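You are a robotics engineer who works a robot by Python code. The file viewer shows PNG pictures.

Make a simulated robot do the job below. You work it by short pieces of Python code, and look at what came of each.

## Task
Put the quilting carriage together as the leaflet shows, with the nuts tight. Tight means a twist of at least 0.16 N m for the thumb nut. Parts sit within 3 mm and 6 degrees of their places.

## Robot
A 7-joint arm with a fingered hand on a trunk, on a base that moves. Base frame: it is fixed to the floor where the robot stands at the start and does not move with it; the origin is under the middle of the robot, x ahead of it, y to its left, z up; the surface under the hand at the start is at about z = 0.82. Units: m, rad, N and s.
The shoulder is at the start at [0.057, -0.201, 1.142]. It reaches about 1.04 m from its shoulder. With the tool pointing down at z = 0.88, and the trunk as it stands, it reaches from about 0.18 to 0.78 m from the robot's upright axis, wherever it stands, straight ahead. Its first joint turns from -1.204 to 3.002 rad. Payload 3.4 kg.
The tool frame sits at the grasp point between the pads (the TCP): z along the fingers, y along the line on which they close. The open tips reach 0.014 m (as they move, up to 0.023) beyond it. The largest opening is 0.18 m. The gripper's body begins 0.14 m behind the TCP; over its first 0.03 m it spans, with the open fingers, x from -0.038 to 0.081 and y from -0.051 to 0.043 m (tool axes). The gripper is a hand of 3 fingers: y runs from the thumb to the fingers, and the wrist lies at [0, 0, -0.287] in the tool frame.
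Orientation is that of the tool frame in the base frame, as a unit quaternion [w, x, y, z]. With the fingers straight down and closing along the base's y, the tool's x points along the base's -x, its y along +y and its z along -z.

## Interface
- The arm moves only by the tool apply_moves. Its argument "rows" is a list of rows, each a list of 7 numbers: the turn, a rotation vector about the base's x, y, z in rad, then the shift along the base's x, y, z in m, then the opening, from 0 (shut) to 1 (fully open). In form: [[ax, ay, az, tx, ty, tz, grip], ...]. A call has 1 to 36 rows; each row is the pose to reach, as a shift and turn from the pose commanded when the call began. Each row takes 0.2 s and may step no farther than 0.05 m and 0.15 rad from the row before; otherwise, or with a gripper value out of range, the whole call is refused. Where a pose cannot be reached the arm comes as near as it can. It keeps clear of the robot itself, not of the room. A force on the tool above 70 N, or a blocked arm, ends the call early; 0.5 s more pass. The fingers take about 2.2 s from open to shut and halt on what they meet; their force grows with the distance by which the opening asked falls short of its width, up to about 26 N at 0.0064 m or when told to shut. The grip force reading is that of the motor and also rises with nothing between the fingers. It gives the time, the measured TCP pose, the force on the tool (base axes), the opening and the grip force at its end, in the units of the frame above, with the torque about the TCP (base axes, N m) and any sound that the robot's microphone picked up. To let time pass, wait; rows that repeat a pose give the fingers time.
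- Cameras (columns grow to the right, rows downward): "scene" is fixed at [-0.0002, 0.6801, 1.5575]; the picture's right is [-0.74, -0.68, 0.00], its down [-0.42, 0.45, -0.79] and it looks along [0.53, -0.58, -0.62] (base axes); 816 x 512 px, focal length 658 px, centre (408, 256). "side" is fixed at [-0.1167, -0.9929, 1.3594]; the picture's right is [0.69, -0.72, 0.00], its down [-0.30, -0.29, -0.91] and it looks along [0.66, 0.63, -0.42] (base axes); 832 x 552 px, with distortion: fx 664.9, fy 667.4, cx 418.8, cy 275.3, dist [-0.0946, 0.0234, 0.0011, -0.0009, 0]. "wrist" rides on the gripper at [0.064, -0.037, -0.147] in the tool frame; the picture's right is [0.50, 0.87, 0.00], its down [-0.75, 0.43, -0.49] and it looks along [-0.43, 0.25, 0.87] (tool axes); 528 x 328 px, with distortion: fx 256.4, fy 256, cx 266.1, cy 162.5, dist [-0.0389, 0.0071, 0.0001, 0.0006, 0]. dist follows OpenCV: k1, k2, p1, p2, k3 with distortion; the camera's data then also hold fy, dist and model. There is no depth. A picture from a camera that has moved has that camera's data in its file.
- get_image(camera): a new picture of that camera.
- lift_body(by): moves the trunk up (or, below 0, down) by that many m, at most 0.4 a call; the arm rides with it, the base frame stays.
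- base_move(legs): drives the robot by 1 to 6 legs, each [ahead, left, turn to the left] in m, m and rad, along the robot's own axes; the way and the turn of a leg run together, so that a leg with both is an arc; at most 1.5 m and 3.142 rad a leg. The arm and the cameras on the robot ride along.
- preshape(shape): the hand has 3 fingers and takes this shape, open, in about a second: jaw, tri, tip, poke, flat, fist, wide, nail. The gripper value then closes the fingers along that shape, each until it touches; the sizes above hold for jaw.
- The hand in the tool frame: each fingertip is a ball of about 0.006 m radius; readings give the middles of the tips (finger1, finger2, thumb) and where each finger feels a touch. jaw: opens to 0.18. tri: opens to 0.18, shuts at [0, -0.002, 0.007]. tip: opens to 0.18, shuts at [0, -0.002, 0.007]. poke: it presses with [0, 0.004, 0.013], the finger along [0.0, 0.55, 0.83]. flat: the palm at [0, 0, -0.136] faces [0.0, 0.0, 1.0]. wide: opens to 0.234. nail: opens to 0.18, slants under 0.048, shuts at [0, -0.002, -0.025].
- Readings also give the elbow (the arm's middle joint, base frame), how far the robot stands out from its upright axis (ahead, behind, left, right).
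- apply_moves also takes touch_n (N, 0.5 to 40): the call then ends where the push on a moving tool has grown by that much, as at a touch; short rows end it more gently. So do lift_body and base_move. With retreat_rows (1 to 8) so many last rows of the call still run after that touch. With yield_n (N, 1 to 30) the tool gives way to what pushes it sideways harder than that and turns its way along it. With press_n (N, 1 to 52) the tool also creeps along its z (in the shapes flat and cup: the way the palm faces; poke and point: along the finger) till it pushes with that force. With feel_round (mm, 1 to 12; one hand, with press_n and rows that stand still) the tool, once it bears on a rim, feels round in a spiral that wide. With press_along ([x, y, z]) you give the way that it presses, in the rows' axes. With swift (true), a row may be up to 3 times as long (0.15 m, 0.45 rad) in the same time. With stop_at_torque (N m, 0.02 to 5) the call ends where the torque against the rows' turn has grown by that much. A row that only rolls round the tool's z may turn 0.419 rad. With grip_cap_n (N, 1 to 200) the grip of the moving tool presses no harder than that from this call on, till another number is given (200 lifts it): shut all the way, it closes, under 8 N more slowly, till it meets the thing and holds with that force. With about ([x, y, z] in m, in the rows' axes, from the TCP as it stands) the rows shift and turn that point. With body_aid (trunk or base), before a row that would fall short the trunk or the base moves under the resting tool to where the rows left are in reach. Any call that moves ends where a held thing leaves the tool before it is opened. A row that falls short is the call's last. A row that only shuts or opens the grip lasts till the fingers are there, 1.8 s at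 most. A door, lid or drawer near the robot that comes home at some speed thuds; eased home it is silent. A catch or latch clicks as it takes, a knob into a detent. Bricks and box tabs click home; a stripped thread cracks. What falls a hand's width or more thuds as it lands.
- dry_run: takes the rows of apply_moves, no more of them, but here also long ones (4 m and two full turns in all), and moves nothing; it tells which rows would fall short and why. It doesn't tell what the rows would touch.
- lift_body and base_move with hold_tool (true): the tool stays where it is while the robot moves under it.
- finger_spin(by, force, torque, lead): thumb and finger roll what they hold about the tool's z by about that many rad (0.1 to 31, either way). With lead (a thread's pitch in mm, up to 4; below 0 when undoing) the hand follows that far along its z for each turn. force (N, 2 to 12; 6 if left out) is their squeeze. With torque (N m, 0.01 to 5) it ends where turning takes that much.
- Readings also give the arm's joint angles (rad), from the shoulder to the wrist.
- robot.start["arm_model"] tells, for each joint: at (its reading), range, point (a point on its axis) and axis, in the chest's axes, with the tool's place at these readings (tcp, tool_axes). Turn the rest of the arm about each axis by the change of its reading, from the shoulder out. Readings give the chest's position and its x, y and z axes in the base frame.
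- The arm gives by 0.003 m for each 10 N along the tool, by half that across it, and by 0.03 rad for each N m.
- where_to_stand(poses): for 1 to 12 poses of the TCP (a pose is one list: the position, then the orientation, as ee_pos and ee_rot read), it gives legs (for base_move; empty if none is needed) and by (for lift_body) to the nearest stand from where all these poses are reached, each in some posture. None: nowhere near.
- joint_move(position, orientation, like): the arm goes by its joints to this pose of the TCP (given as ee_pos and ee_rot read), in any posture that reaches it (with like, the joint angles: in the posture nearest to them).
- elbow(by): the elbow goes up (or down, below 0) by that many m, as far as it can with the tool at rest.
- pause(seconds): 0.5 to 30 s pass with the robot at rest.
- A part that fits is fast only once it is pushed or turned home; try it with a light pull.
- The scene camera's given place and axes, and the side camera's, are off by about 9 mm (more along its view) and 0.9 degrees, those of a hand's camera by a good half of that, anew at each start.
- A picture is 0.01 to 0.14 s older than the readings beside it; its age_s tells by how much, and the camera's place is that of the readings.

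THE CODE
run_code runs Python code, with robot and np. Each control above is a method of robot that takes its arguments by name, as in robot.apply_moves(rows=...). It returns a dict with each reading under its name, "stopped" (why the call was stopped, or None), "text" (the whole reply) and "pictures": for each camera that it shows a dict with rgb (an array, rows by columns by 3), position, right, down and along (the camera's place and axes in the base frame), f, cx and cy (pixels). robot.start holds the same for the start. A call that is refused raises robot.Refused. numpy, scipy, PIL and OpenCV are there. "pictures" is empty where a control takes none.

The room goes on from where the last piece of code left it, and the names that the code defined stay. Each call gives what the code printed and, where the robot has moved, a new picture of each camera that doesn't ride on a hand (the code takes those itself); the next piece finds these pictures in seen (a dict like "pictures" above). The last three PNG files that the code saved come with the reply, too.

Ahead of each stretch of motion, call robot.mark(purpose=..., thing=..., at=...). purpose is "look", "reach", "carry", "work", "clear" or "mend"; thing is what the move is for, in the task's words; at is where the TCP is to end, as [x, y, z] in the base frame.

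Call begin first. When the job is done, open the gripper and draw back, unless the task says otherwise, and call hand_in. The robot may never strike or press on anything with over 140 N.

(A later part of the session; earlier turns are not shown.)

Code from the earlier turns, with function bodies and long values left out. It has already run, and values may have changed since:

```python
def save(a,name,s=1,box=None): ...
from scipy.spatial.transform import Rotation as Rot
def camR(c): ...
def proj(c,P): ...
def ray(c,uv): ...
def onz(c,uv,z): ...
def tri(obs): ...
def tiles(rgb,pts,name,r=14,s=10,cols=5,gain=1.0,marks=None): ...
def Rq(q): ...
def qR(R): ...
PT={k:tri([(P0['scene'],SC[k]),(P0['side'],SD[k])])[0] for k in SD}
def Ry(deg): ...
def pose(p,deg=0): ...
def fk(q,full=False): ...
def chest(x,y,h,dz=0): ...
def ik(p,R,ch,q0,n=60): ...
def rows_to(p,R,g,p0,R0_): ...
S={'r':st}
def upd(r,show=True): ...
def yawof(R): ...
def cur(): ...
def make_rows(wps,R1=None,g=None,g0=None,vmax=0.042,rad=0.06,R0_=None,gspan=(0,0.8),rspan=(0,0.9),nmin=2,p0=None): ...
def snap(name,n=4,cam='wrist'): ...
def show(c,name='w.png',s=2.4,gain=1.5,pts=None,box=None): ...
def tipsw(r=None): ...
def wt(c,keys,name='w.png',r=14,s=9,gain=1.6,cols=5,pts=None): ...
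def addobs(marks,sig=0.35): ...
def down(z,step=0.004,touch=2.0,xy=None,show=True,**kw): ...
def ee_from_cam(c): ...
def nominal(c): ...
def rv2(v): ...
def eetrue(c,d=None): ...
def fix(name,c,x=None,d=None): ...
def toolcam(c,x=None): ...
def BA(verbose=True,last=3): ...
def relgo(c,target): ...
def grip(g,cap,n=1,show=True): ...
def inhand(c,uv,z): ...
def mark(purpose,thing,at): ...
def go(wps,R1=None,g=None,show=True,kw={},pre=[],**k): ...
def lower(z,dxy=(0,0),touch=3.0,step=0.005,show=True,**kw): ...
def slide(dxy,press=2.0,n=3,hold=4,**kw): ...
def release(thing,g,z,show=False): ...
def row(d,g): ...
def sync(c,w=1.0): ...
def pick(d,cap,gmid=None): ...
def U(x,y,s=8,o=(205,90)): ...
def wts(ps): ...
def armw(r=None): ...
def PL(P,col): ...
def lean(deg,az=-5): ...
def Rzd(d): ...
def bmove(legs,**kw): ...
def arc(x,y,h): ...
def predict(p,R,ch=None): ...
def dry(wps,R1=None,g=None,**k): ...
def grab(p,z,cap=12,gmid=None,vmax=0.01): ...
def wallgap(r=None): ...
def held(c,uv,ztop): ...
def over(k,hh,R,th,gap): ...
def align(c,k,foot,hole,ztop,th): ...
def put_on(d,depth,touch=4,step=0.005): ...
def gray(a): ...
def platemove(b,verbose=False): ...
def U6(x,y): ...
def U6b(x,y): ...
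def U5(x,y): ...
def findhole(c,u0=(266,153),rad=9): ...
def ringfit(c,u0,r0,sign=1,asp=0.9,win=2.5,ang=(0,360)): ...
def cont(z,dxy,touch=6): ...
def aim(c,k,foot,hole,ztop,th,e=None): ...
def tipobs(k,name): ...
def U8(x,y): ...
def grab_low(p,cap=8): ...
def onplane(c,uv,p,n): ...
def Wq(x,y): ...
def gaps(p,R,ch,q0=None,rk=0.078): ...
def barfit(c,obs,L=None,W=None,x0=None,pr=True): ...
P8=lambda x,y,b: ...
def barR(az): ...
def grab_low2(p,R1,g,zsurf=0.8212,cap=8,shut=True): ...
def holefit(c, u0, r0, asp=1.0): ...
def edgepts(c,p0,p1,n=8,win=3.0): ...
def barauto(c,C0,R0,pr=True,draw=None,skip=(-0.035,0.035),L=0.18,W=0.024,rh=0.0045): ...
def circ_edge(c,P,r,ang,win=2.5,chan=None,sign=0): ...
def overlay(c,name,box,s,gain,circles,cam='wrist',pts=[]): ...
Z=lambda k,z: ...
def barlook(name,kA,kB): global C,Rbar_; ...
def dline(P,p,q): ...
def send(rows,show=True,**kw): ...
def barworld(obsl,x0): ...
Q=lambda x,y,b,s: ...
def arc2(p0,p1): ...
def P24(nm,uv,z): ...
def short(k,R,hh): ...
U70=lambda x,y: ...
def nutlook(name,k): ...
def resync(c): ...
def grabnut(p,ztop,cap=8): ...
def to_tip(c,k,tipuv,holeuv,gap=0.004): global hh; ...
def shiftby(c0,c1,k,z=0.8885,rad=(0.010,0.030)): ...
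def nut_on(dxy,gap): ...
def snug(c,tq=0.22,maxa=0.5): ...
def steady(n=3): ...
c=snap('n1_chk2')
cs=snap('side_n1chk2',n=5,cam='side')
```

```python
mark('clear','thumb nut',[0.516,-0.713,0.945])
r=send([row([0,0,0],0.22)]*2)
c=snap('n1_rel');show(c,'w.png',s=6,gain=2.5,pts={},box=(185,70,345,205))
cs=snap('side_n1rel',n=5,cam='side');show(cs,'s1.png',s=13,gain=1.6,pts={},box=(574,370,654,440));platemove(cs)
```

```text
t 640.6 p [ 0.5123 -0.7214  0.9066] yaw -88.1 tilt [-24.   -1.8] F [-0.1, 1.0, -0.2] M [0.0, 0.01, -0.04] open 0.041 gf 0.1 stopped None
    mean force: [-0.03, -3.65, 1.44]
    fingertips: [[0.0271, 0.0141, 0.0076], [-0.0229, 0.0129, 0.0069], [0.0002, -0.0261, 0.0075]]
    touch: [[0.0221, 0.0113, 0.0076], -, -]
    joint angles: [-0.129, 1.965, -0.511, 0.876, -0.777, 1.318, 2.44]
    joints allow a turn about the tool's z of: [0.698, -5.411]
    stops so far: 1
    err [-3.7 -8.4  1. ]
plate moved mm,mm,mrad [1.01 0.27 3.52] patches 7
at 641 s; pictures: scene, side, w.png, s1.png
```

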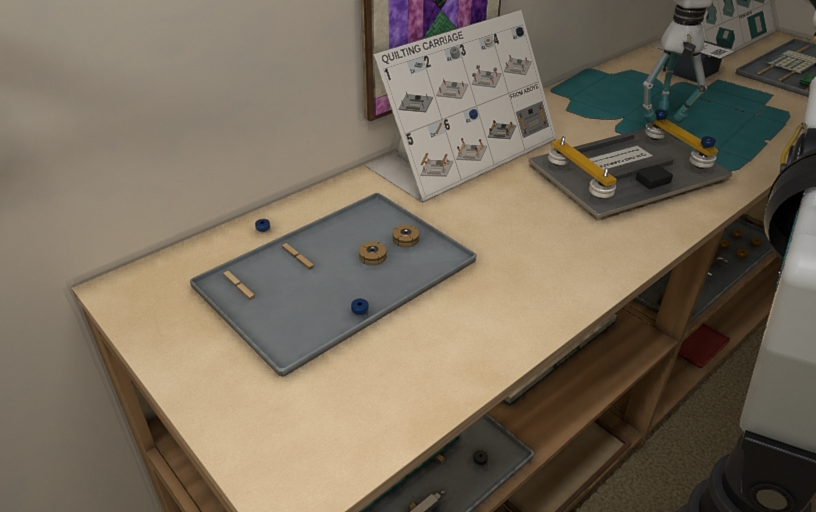

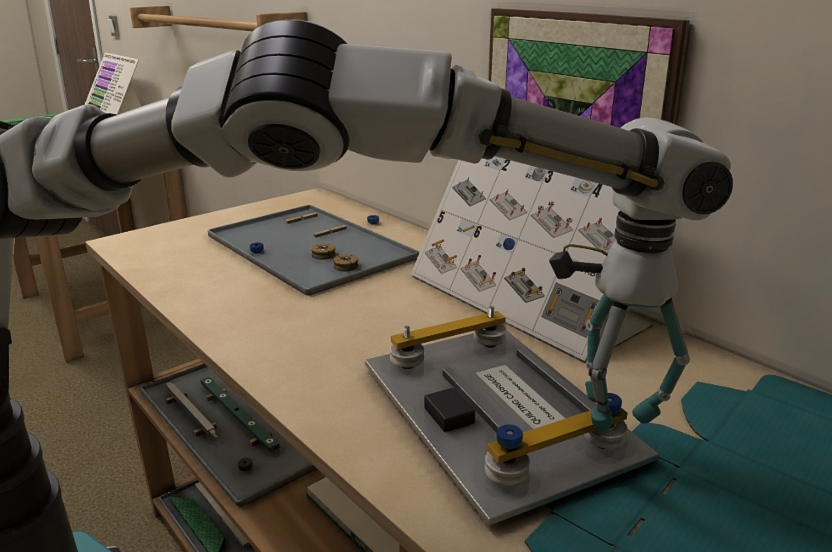

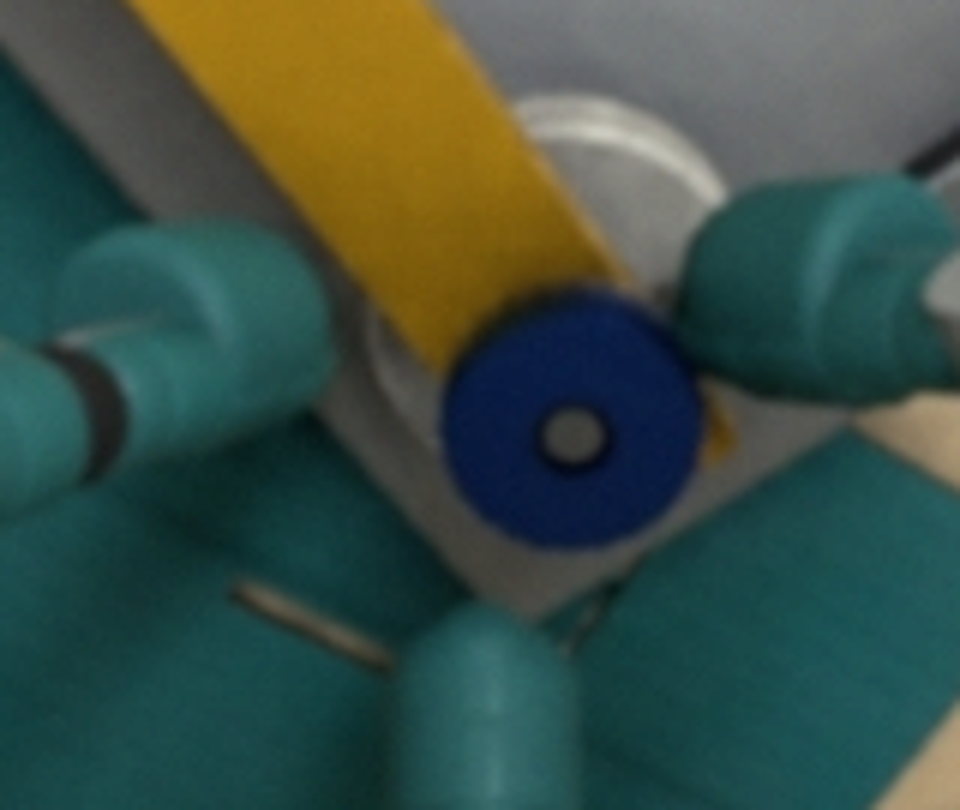

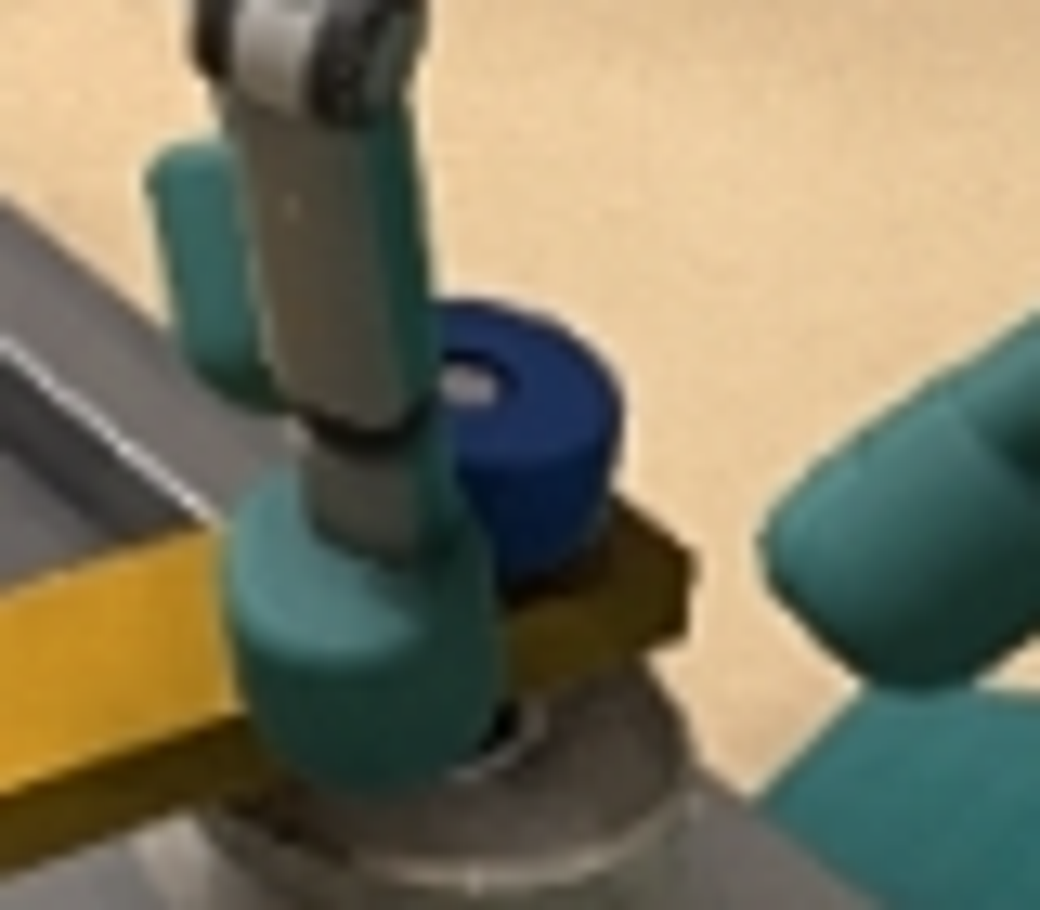

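```python
resync(c);S['g']=0.22
n=onz(fix('wrist',c),(185+574/6,70+436/6),0.9058);print(n,PT['T4'])
Rv=Ry(-72);t=n-Rv@[0.0008,0.0009,0.0017];print(t-S['cmd'])
mark('mend','thumb nut',t)
r=go([t],Rv,0.22,vmax=0.005,rspan=(0.2,1))
c=snap('n1_re');print('in hand',(inhand(c,(263,149),0.0017)*0).shape);show(c,'w.png',s=8,gain=2.5,pts={},box=(205,85,325,190))
```

```text
[ 0.51804457 -0.71119276  0.9058    ] [ 0.51493195 -0.71114617  0.9042    ]
[0.00453634 0.00918132 0.00075822]
t 642.0 p [ 0.5198 -0.7042  0.9069] yaw -71.9 tilt [ 6.6 12.5] F [-0.3, -0.5, 0.3] M [0.02, 0.0, 0.01] open 0.0402 gf 0.1 stopped None
    fingertips: [[0.0232, 0.0136, 0.0066], [-0.0229, 0.0129, 0.0069], [0.0002, -0.0261, 0.0075]]
    joint angles: [-0.052, 1.955, -0.515, 0.939, -0.822, 1.299, 2.208]
    joints allow a turn about the tool's z of: [0.873, -5.236]
    stops so far: 1
    err [ 2.4  8.  -0.6]
in hand (3,)
at 642 s; pictures: scene, side, w.png
```

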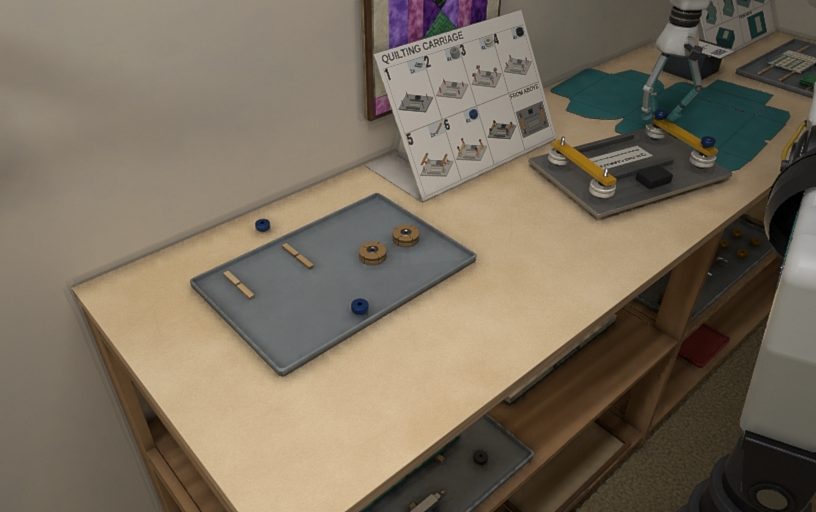

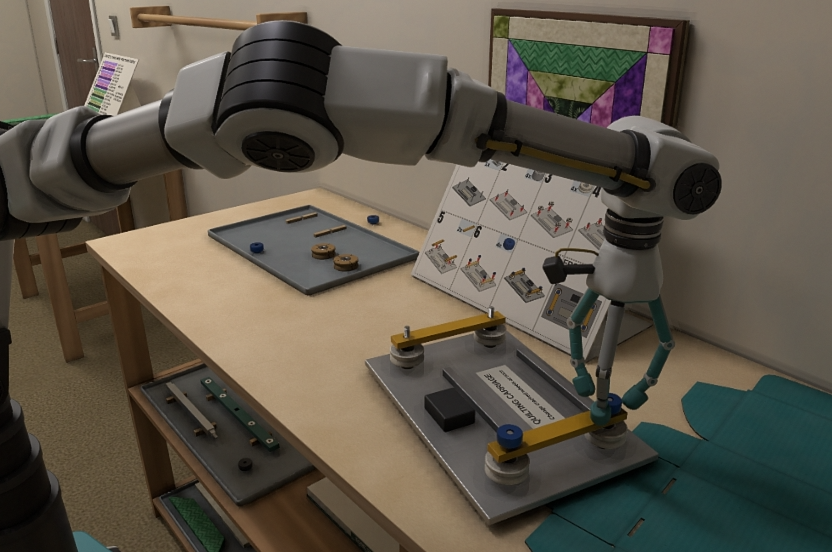

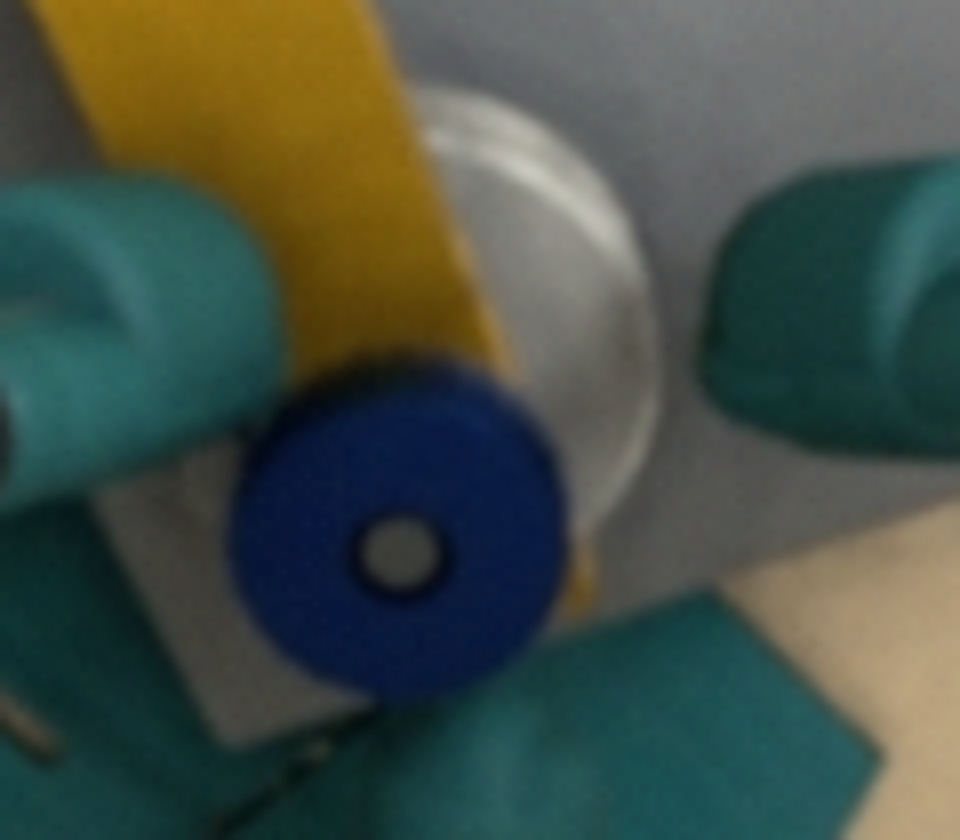

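```python
resync(c);S['g']=0.22
n=onz(fix('wrist',c),U8(401,556),0.9058);print(n)
t=n-Rv@[0.0008,0.0009,0.0017];print(t-S['cmd'])
r=go([t],Rv,0.22,vmax=0.005)
c=snap('n1_re2');show(c,'w.png',s=8,gain=2.5,pts={},box=(205,85,325,190))
```

```text
[ 0.51802044 -0.7109611   0.9058    ]
[-0.00314765 -0.00776004  0.00098216]
t 642.8 p [ 0.5157 -0.7121  0.9072] yaw -71.9 tilt [-1.2 -1.6] F [0.6, 0.1, -0.2] M [-0.05, -0.02, 0.0] open 0.0402 gf 0.0 stopped None
    fingertips: [[0.0232, 0.0136, 0.0066], [-0.0229, 0.0129, 0.0069], [0.0002, -0.0261, 0.0075]]
    joint angles: [-0.058, 1.957, -0.522, 0.927, -0.827, 1.3, 2.201]
    joints allow a turn about the tool's z of: [0.873, -5.236]
    stops so far: 1
    err [-1.7 -0.1 -0.3]
at 643 s; pictures: scene, side, w.png
```

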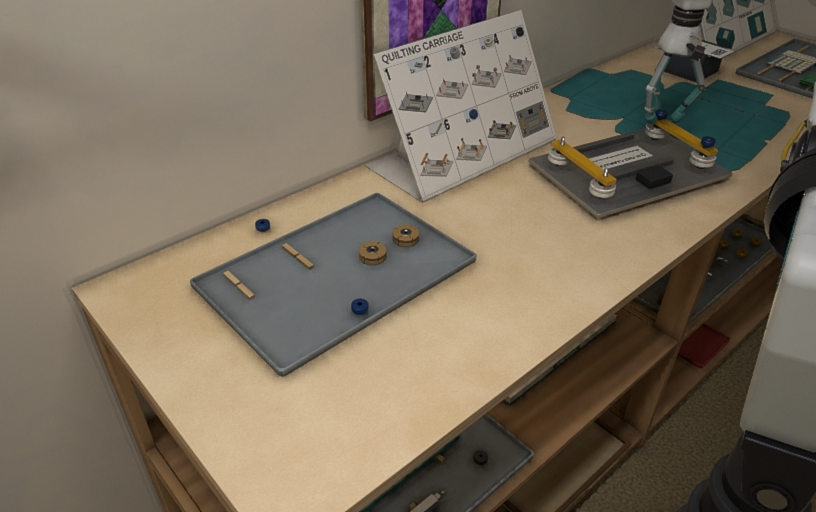

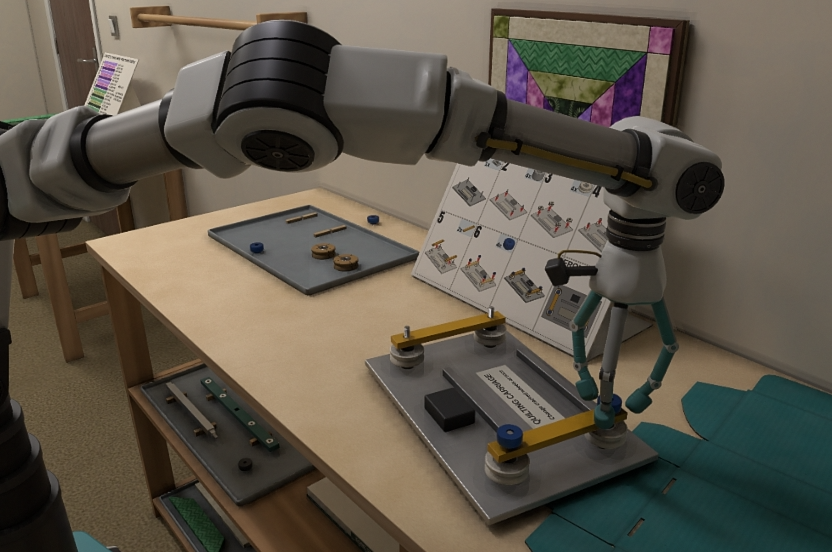

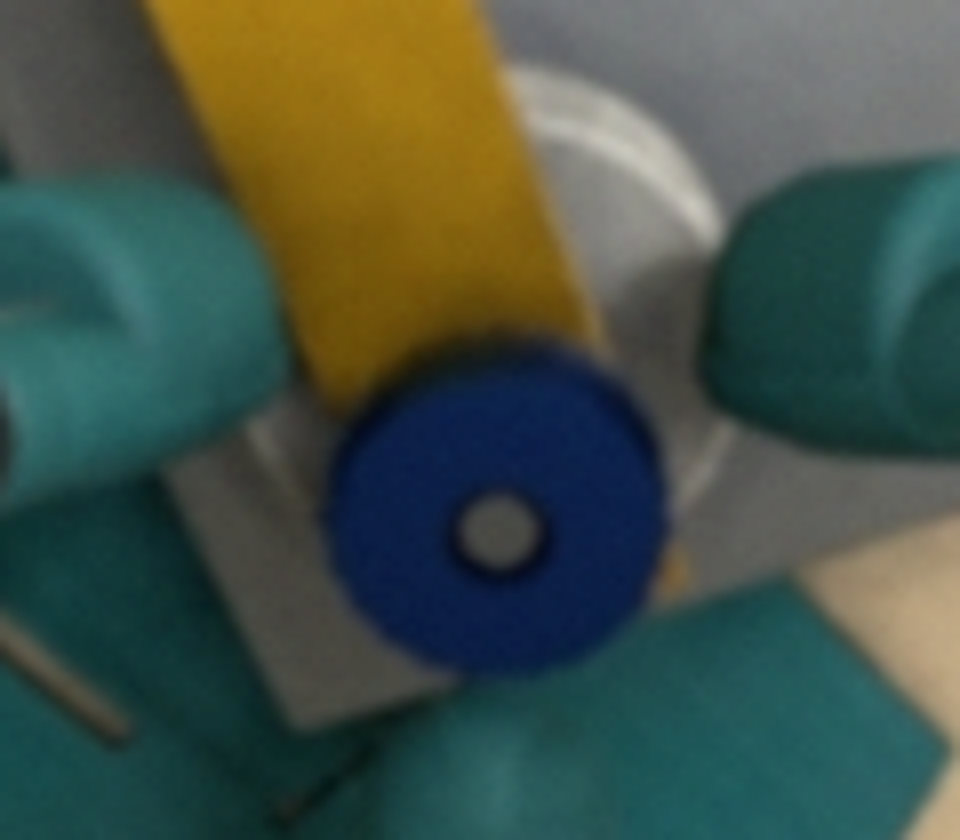

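```python
def snug(c,tq=0.23,maxa=0.55,cap=18):
    resync(c);y0=yawof(cur()[1]);zt=S['Rc'][:,2]
    rows=[[0,0,0,0,0,0,0.0]]+[[float(x) for x in zt*a]+[0,0,0,0.0] for a in np.arange(0.03,maxa,0.03)]
    r=robot.apply_moves(rows=rows,grip_cap_n=cap,stop_at_torque=tq)
    r2=robot.apply_moves(rows=[row([0,0,0],0.22)])
    upd(r);print('turned',np.radians((y0-yawof(cur()[1])+180)%360-180));upd(r2);S['g']=0.22;return r
mark('work','thumb nut',S['cmd'])
r=snug(c)
c=snap('n1_chk3');show(c,'w.png',s=8,gain=2.5,pts={},box=(205,85,325,190))
```

```text
t 647.1 p [ 0.5168 -0.7121  0.9058] yaw -84.0 tilt [-2.8 -0.1] F [-0.1, 0.4, 0.1] M [0.0, -0.01, 0.25] open 0.0262 gf 18.3 stopped stopped in row 9: the torque grew by the amount asked; the commanded pose is now the measured one
    fingertips: [[0.0164, 0.0076, 0.0074], [-0.0136, 0.0097, 0.0059], [0.0, -0.0166, 0.006]]
    touch: [[0.0139, 0.0071, 0.0068], [-0.0111, 0.0075, 0.0066], [0.0002, -0.0125, 0.0057]]
    joint angles: [-0.079, 1.969, -0.536, 0.927, -0.791, 1.29, 2.4]
    joints allow a turn about the tool's z of: [0.698, -5.411]
    stops so far: 1
    stopped in row 9: the torque grew by the amount asked; the commanded pose is now the measured one
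turned 0.21186339358008358
t 648.5 p [ 0.5166 -0.7124  0.906 ] yaw -84.3 tilt [-6.9 -4.6] F [-0.3, 0.1, 0.8] M [-0.01, 0.03, 0.01] open 0.0401 gf 0.0 stopped None
    mean force: [-0.24, 0.19, 0.06]
    fingertips: [[0.023, 0.0133, 0.0073], [-0.022, 0.0127, 0.0071], [0.0003, -0.0253, 0.0071]]
    joint angles: [-0.08, 1.97, -0.536, 0.925, -0.791, 1.29, 2.407]
    joints allow a turn about the tool's z of: [0.698, -5.411]
    stops so far: 1
at 648 s; pictures: scene, side, w.png
```

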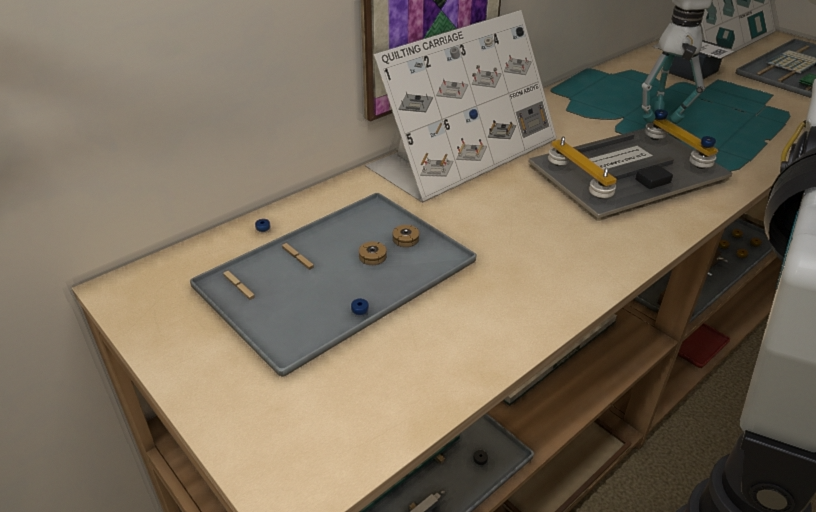

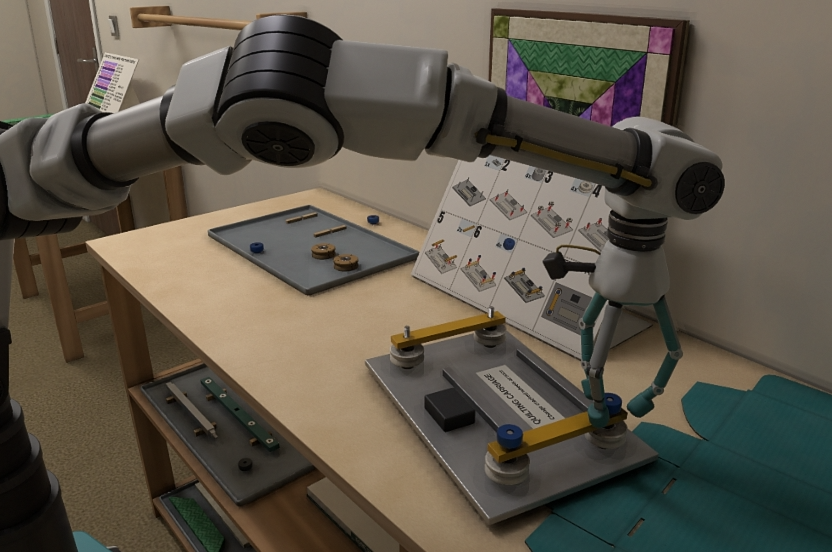

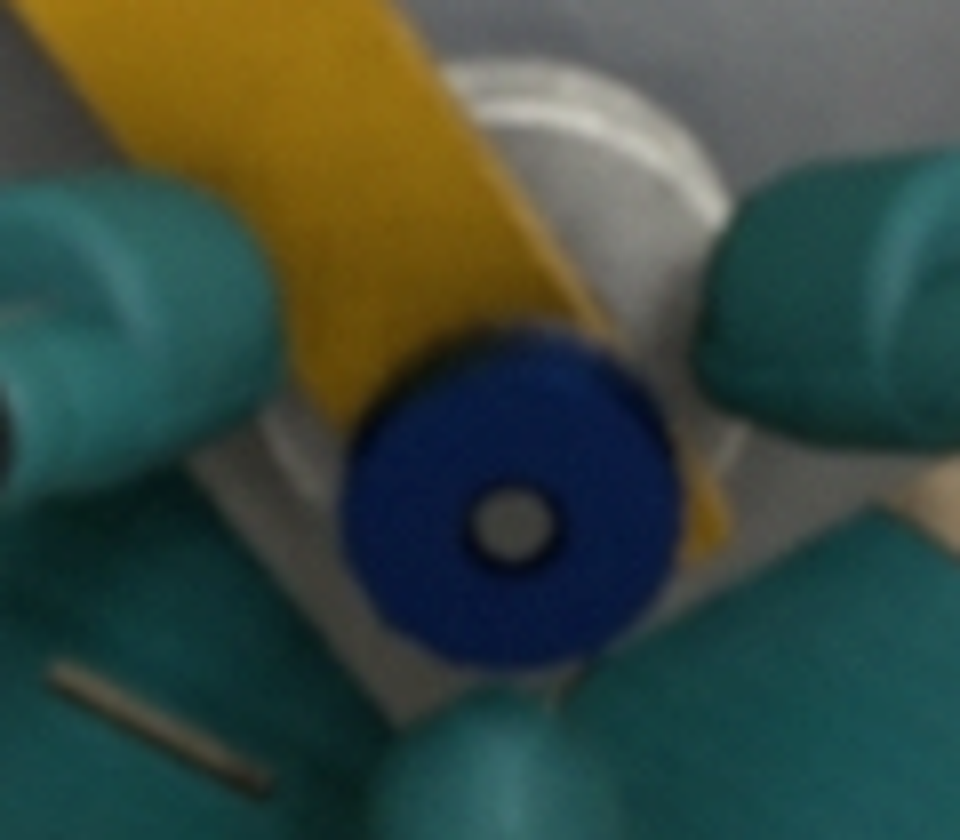

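```python
resync(c);S['g']=0.22;p=S['cmd'].copy()
mark('clear','thumb nut',p+[0,0,0.04])
r=go([p+[0,0,0.04]],vmax=0.02,nmin=3,show=False)
RN=Ry(85.5);th_=np.r_[PT['N2'][:2],0.873]
print(Rot.from_matrix(RN@S['Rc'].T).as_rotvec())
wps=[[0.52,-0.62,0.968],[0.56,-0.2,0.96],[0.594,0.13,0.92],th_]
dry(wps,RN,0.2,rad=0.08,rspan=(0,0.92),vmax=0.046)
mark('reach','thumb nut',[0.596,0.151,0.8445])
r=go(wps,RN,0.2,rad=0.08,rspan=(0,0.92),vmax=0.046)
c=snap('n2_h');sync(c,0.7);print(Rot.from_matrix(eetrue(c)[1]@S['Rc'].T).as_rotvec())
show(c,'w1.png',s=2.4,pts={k:PT[k] for k in('N2',)});show(c,'w.png',s=8,gain=2.0,pts={'N2':PT['N2']},box=(205,85,325,190))
```

```text
[0.00961192 0.00457939 2.9650917 ]
27 would fall short: row 22, 23, 24, 25, 26, 27 (row 22: joint 1, 2 at its end (1 is at the shoulder); short by 0.022 m and 0.07 rad; another posture of the arm reaches the last pose; with body_aid the robot looks for a place from which the rows are in reach)
t 655.4 p [0.5842 0.0215 0.9317] yaw 69.2 tilt [-5.1  3.8] F [0.8, 0.3, 0.3] M [0.01, -0.03, 0.01] open 0.0373 gf 0.1 stopped None
    fingertips: [[0.0222, 0.0127, 0.0086], [-0.0221, 0.0131, 0.0073], [-0.0004, -0.0247, 0.0063]]
    joint angles: [-1.019, 2.564, 1.229, 1.532, -1.227, 1.475, 1.436]
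    out of reach, approached as far as the arm can: row 22 (row 22: joint 1, 2 at its end (1 is at the shoulder); short by 0.022 m and 0.07 rad)
    joints allow a turn about the tool's z of: [1.571, -4.363]
    stops so far: 1
    err [ -11.5 -129.5   58.7]
[ 0.00379298  0.00632444 -0.28371187]
at 655 s; pictures: scene, side, w1.png, w.png
```

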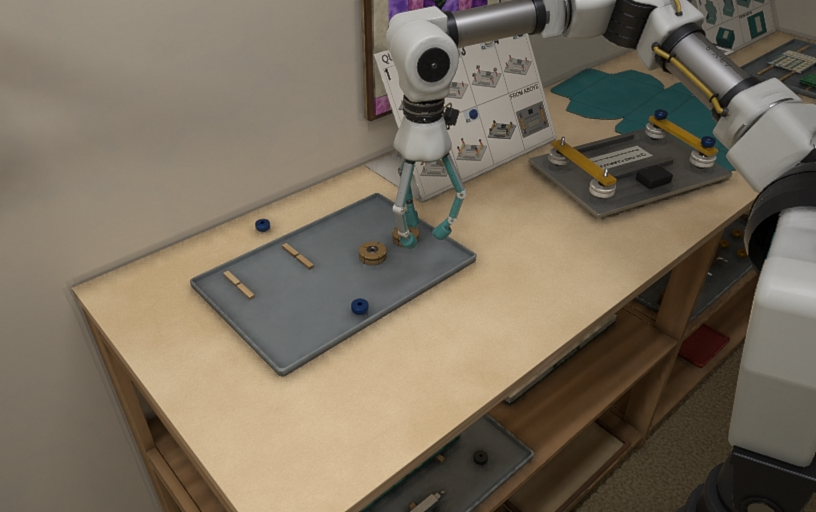

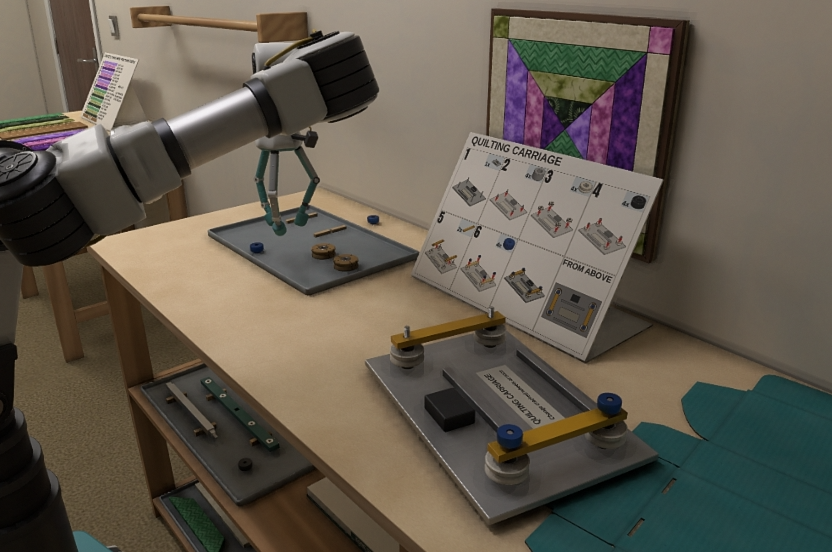

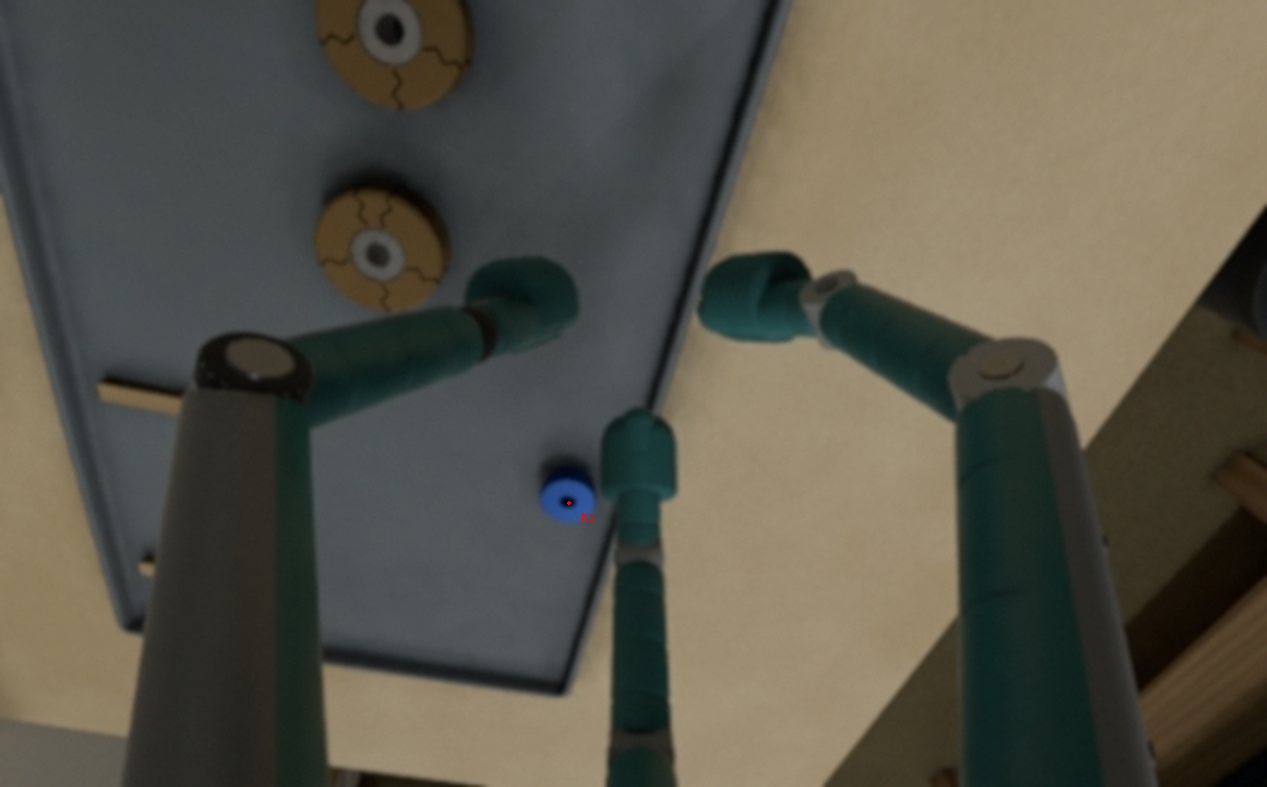

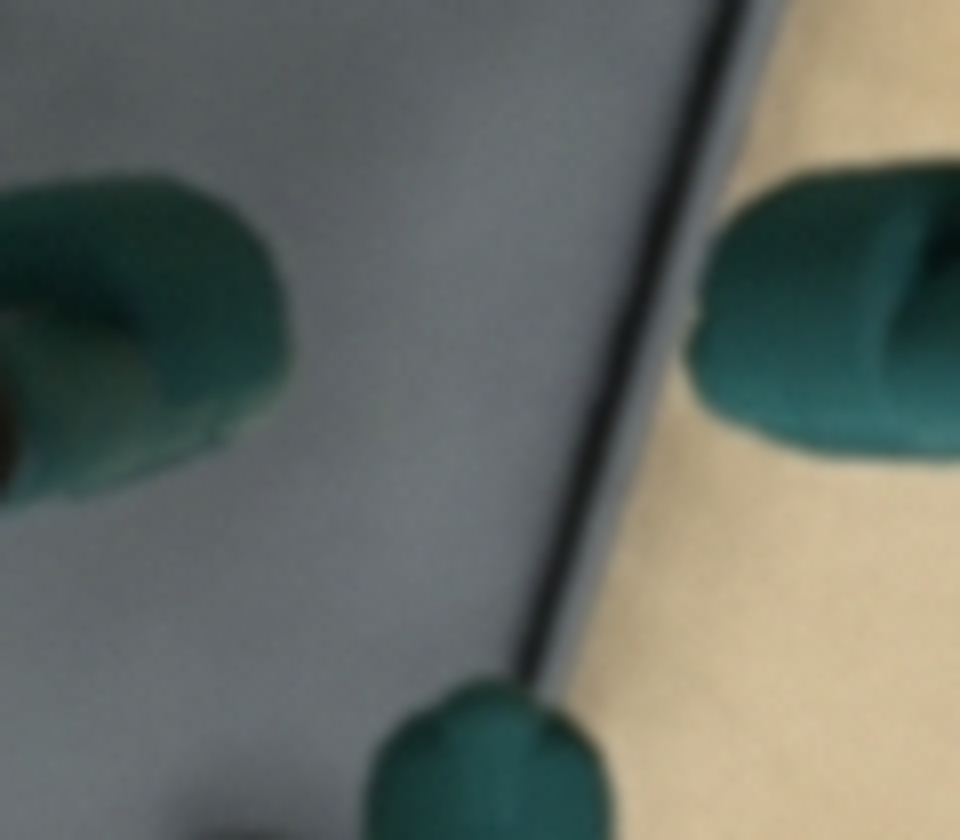

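```python
leg=arc(0.0,0.121,42);print(leg)
r=robot.base_move(legs=[[float(x) for x in leg]],hold_tool=True);upd(r);print(r['robot x, y, heading'],r['elbow'])
c=snap('n2_h1');resync(c);S['g']=0.2
wps=[[0.594,0.135,0.915],th_];dry(wps,RN,0.2,rad=0.05)
show(c,'w1.png',s=2.4,pts={k:PT[k] for k in('N2',)})
```

```text
[np.float64(0.05845263393441996), np.float64(0.10892038178656652), np.float64(0.5350382858376184)]
t 660.4 p [0.5826 0.0287 0.9319] yaw 70.0 tilt [-3.4  4.9] F [-0.3, 0.1, 0.7] M [0.0, -0.01, -0.04] open 0.0373 gf 0.0 stopped None
    fingertips: [[0.0222, 0.0127, 0.0086], [-0.0221, 0.0131, 0.0073], [-0.0004, -0.0247, 0.0063]]
    joint angles: [-0.611, 1.435, 1.093, 1.962, -1.536, 1.913, 1.377]
    stops so far: 1
[-0.0034, 0.1231, 0.739] [0.4324, -0.2744, 1.0996]
6 every row is in reach
at 660 s; pictures: scene, side, w1.png
```

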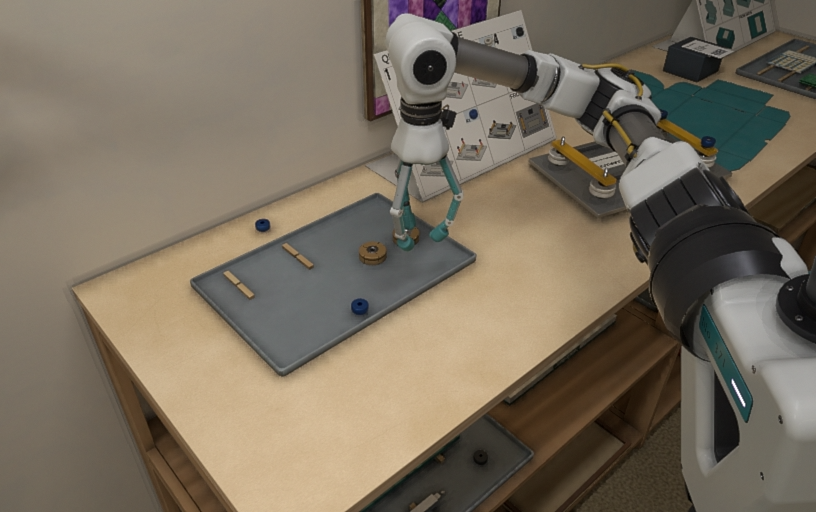

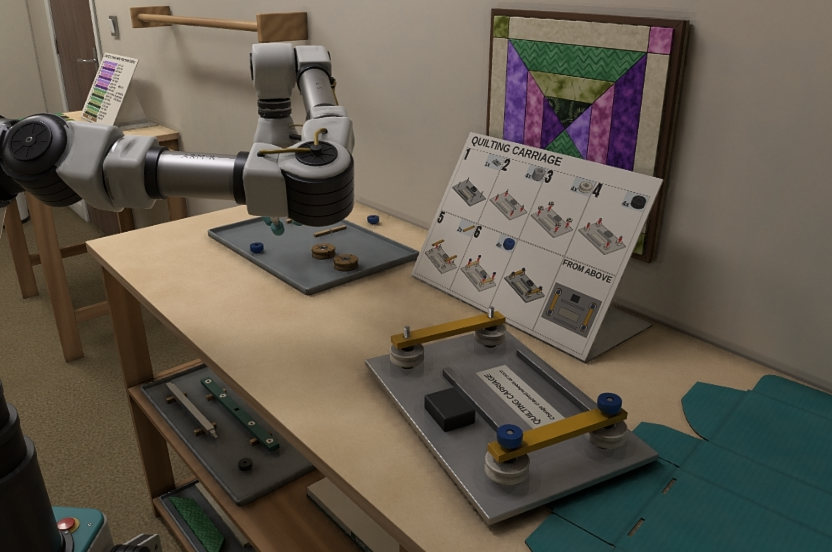

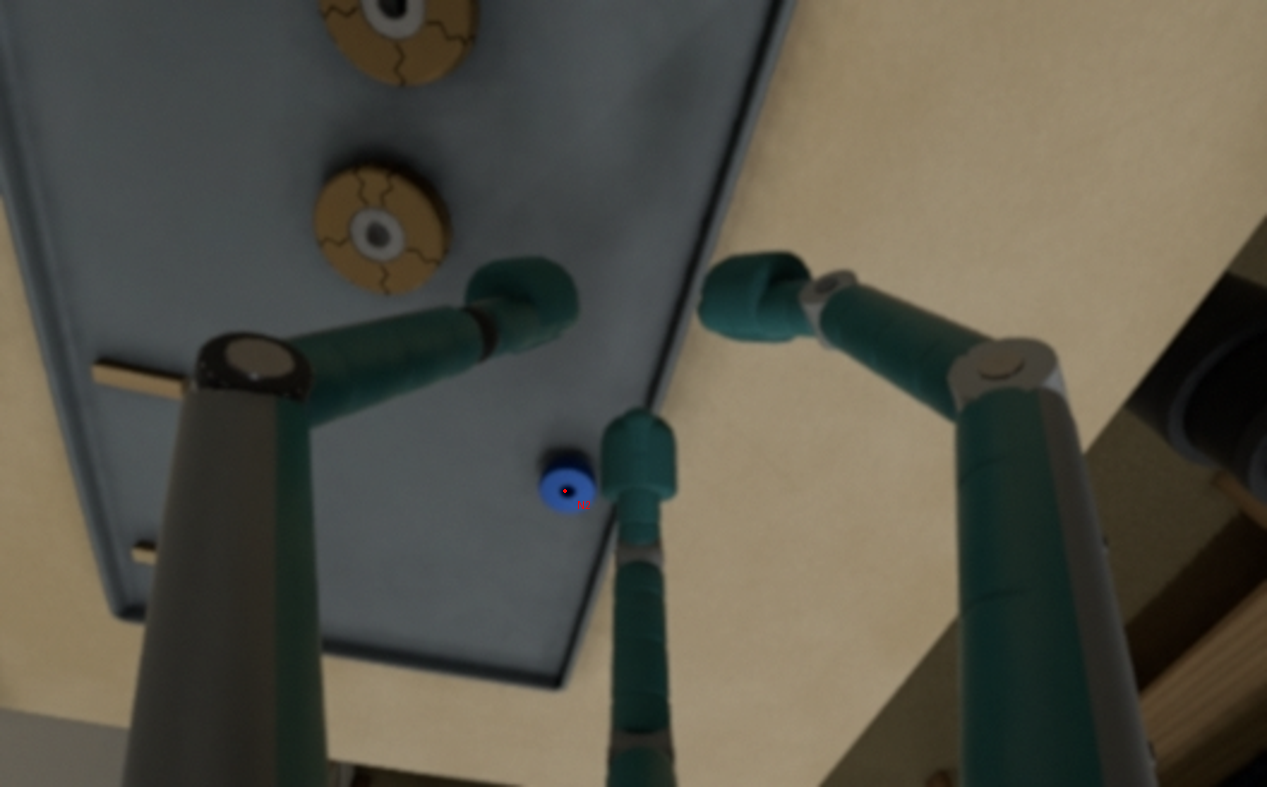

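```python
th_[2]=0.876
r=go([[0.594,0.135,0.915],th_],RN,0.2,rad=0.05,vmax=0.035)
c=snap('n2_h');print(Rot.from_matrix(eetrue(c)[1]@S['Rc'].T).as_rotvec(),r['elbow']);sync(c,0.8)
show(c,'w1.png',s=2.4,pts={k:PT[k] for k in('N2',)});show(c,'w.png',s=8,gain=2.0,pts={'N2':PT['N2']},box=(205,85,325,190))
```

```text
t 662.5 p [0.596  0.1513 0.8736] yaw 85.5 tilt [-2.9 -2.7] F [0.7, -0.4, -0.8] M [0.03, 0.01, 0.02] open 0.0373 gf 0.0 stopped None
    fingertips: [[0.0222, 0.0127, 0.0086], [-0.0221, 0.0131, 0.0073], [-0.0004, -0.0247, 0.0063]]
    joint angles: [-0.757, 1.796, 0.897, 1.878, -1.447, 1.518, 1.297]
    joints allow a turn about the tool's z of: [1.745, -4.189]
    stops so far: 1
    err [ 0.3  0.3 -2.4]
[-0.00147996  0.00222103  0.00110759] [0.498, -0.1905, 1.1828]
at 662 s; pictures: scene, side, w1.png, w.png
```

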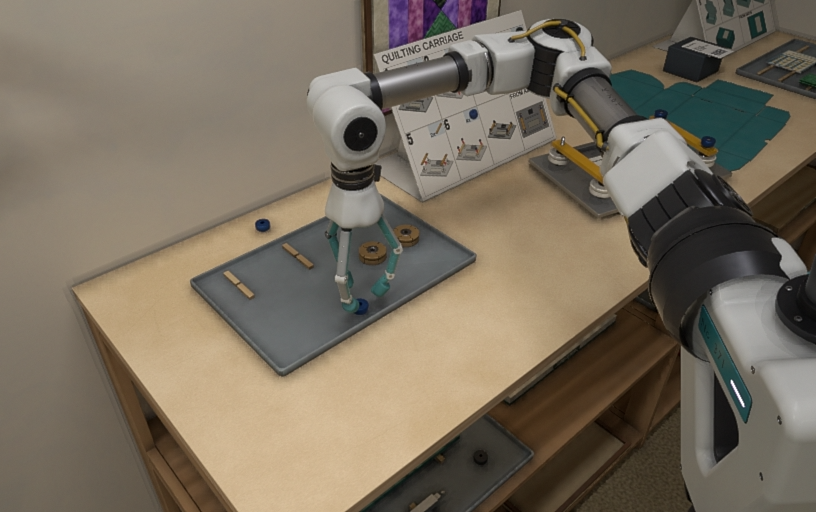

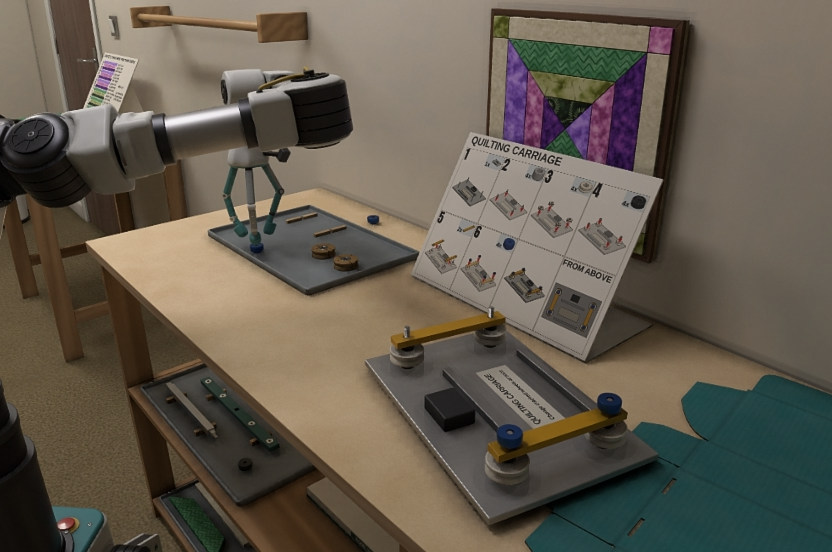

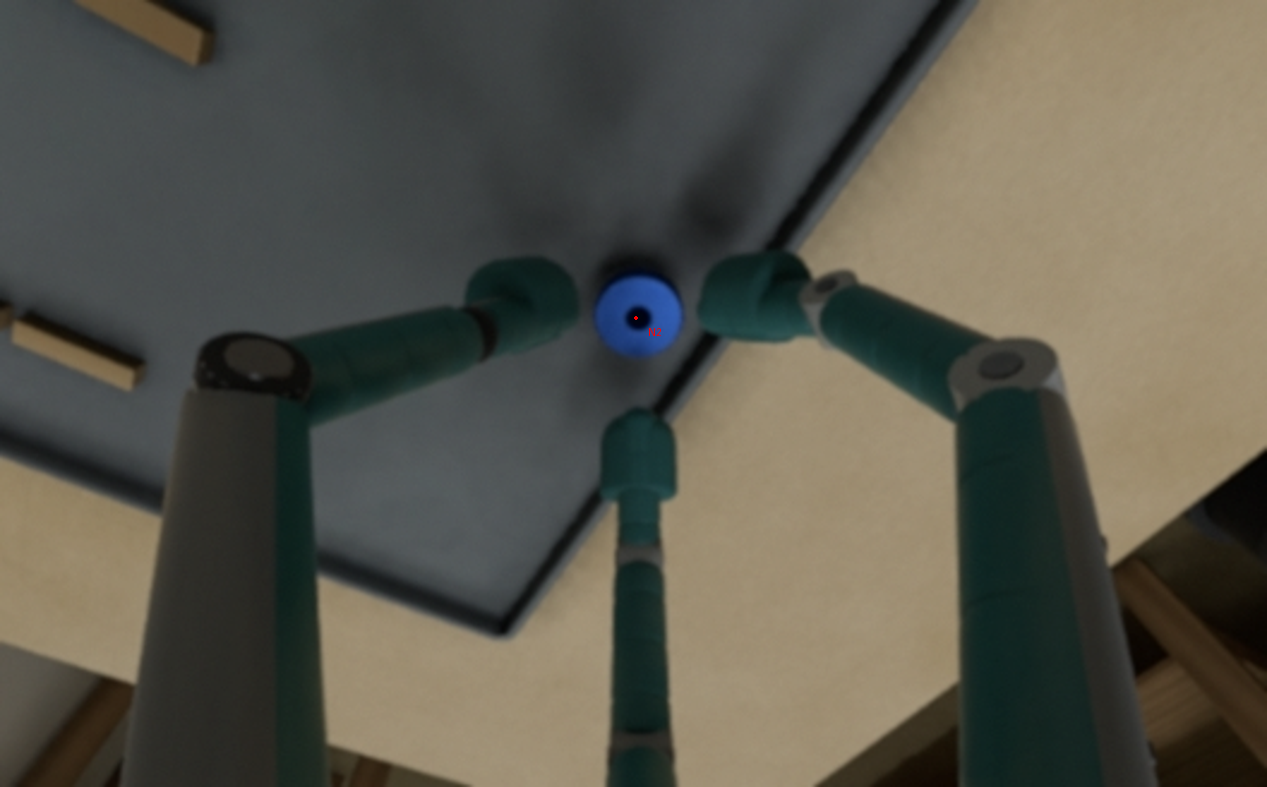

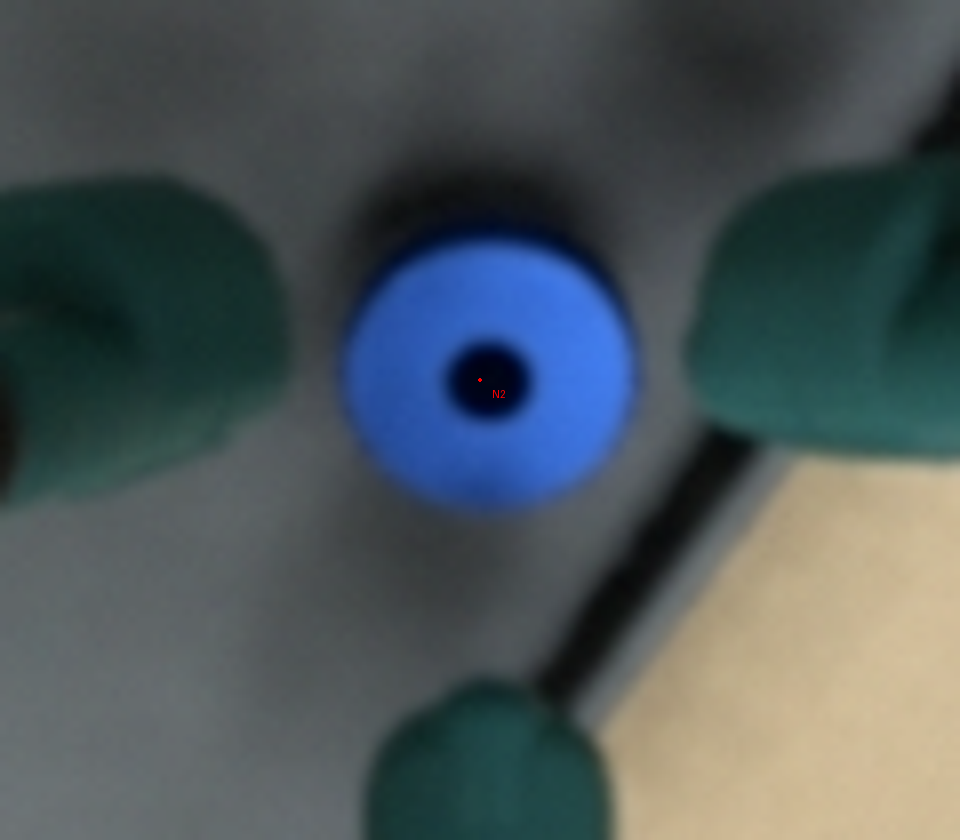

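```python
cf=fix('wrist',c);n=onz(cf,U8(489,381),0.8428);rim=onz(cf,U8(668,568),0.8365);print(n,rim,(n-rim)[:2]@[0.997,-0.079])
r=grabnut(n-S['Rc']@[0.0006,0.0008,0],0.8428)
c=snap('n2_g');show(c,'w.png',s=8,gain=2.0,pts={'N2':n},box=(205,85,325,190))
```

```text
[0.59488033 0.15071312 0.8428    ] [0.56795682 0.16394392 0.8365    ] 0.027887971976777278
t 664.4 p [0.5965 0.1509 0.8449] yaw 85.5 tilt [-2.8  0.1] F [-0.3, -0.2, -0.1] M [-0.01, -0.01, -0.01] open 0.0373 gf 0.0 stopped None
    fingertips: [[0.0222, 0.0127, 0.0086], [-0.0221, 0.0131, 0.0073], [-0.0004, -0.0247, 0.0063]]
    joint angles: [-0.768, 1.792, 0.859, 1.887, -1.47, 1.464, 1.3]
    joints allow a turn about the tool's z of: [1.571, -4.189]
    stops so far: 1
    err [ 0.8 -0.3  0.4]
off [ 0.8 -0.3  0.4]
t 665.8 p [0.5965 0.1511 0.8448] yaw 85.5 tilt [-2.8  0.1] F [-0.1, -0.9, -0.7] M [-0.03, 0.02, 0.02] open 0.0246 gf 7.9 stopped None
    mean force: [0.06, 0.04, 0.18]
    fingertips: [[0.0161, 0.0088, 0.007], [-0.0162, 0.0089, 0.0062], [0.0, -0.0179, 0.0072]]
    touch: [[0.0126, 0.0062, 0.007], [-0.0124, 0.0073, 0.0072], [0.0003, -0.0142, 0.007]]
    joint angles: [-0.768, 1.792, 0.859, 1.887, -1.47, 1.464, 1.3]
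    joints allow a turn about the tool's z of: [1.571, -4.189]
    stops so far: 1
    err [ 0.8 -0.1  0.3]
at 666 s; pictures: scene, side, w.png
```

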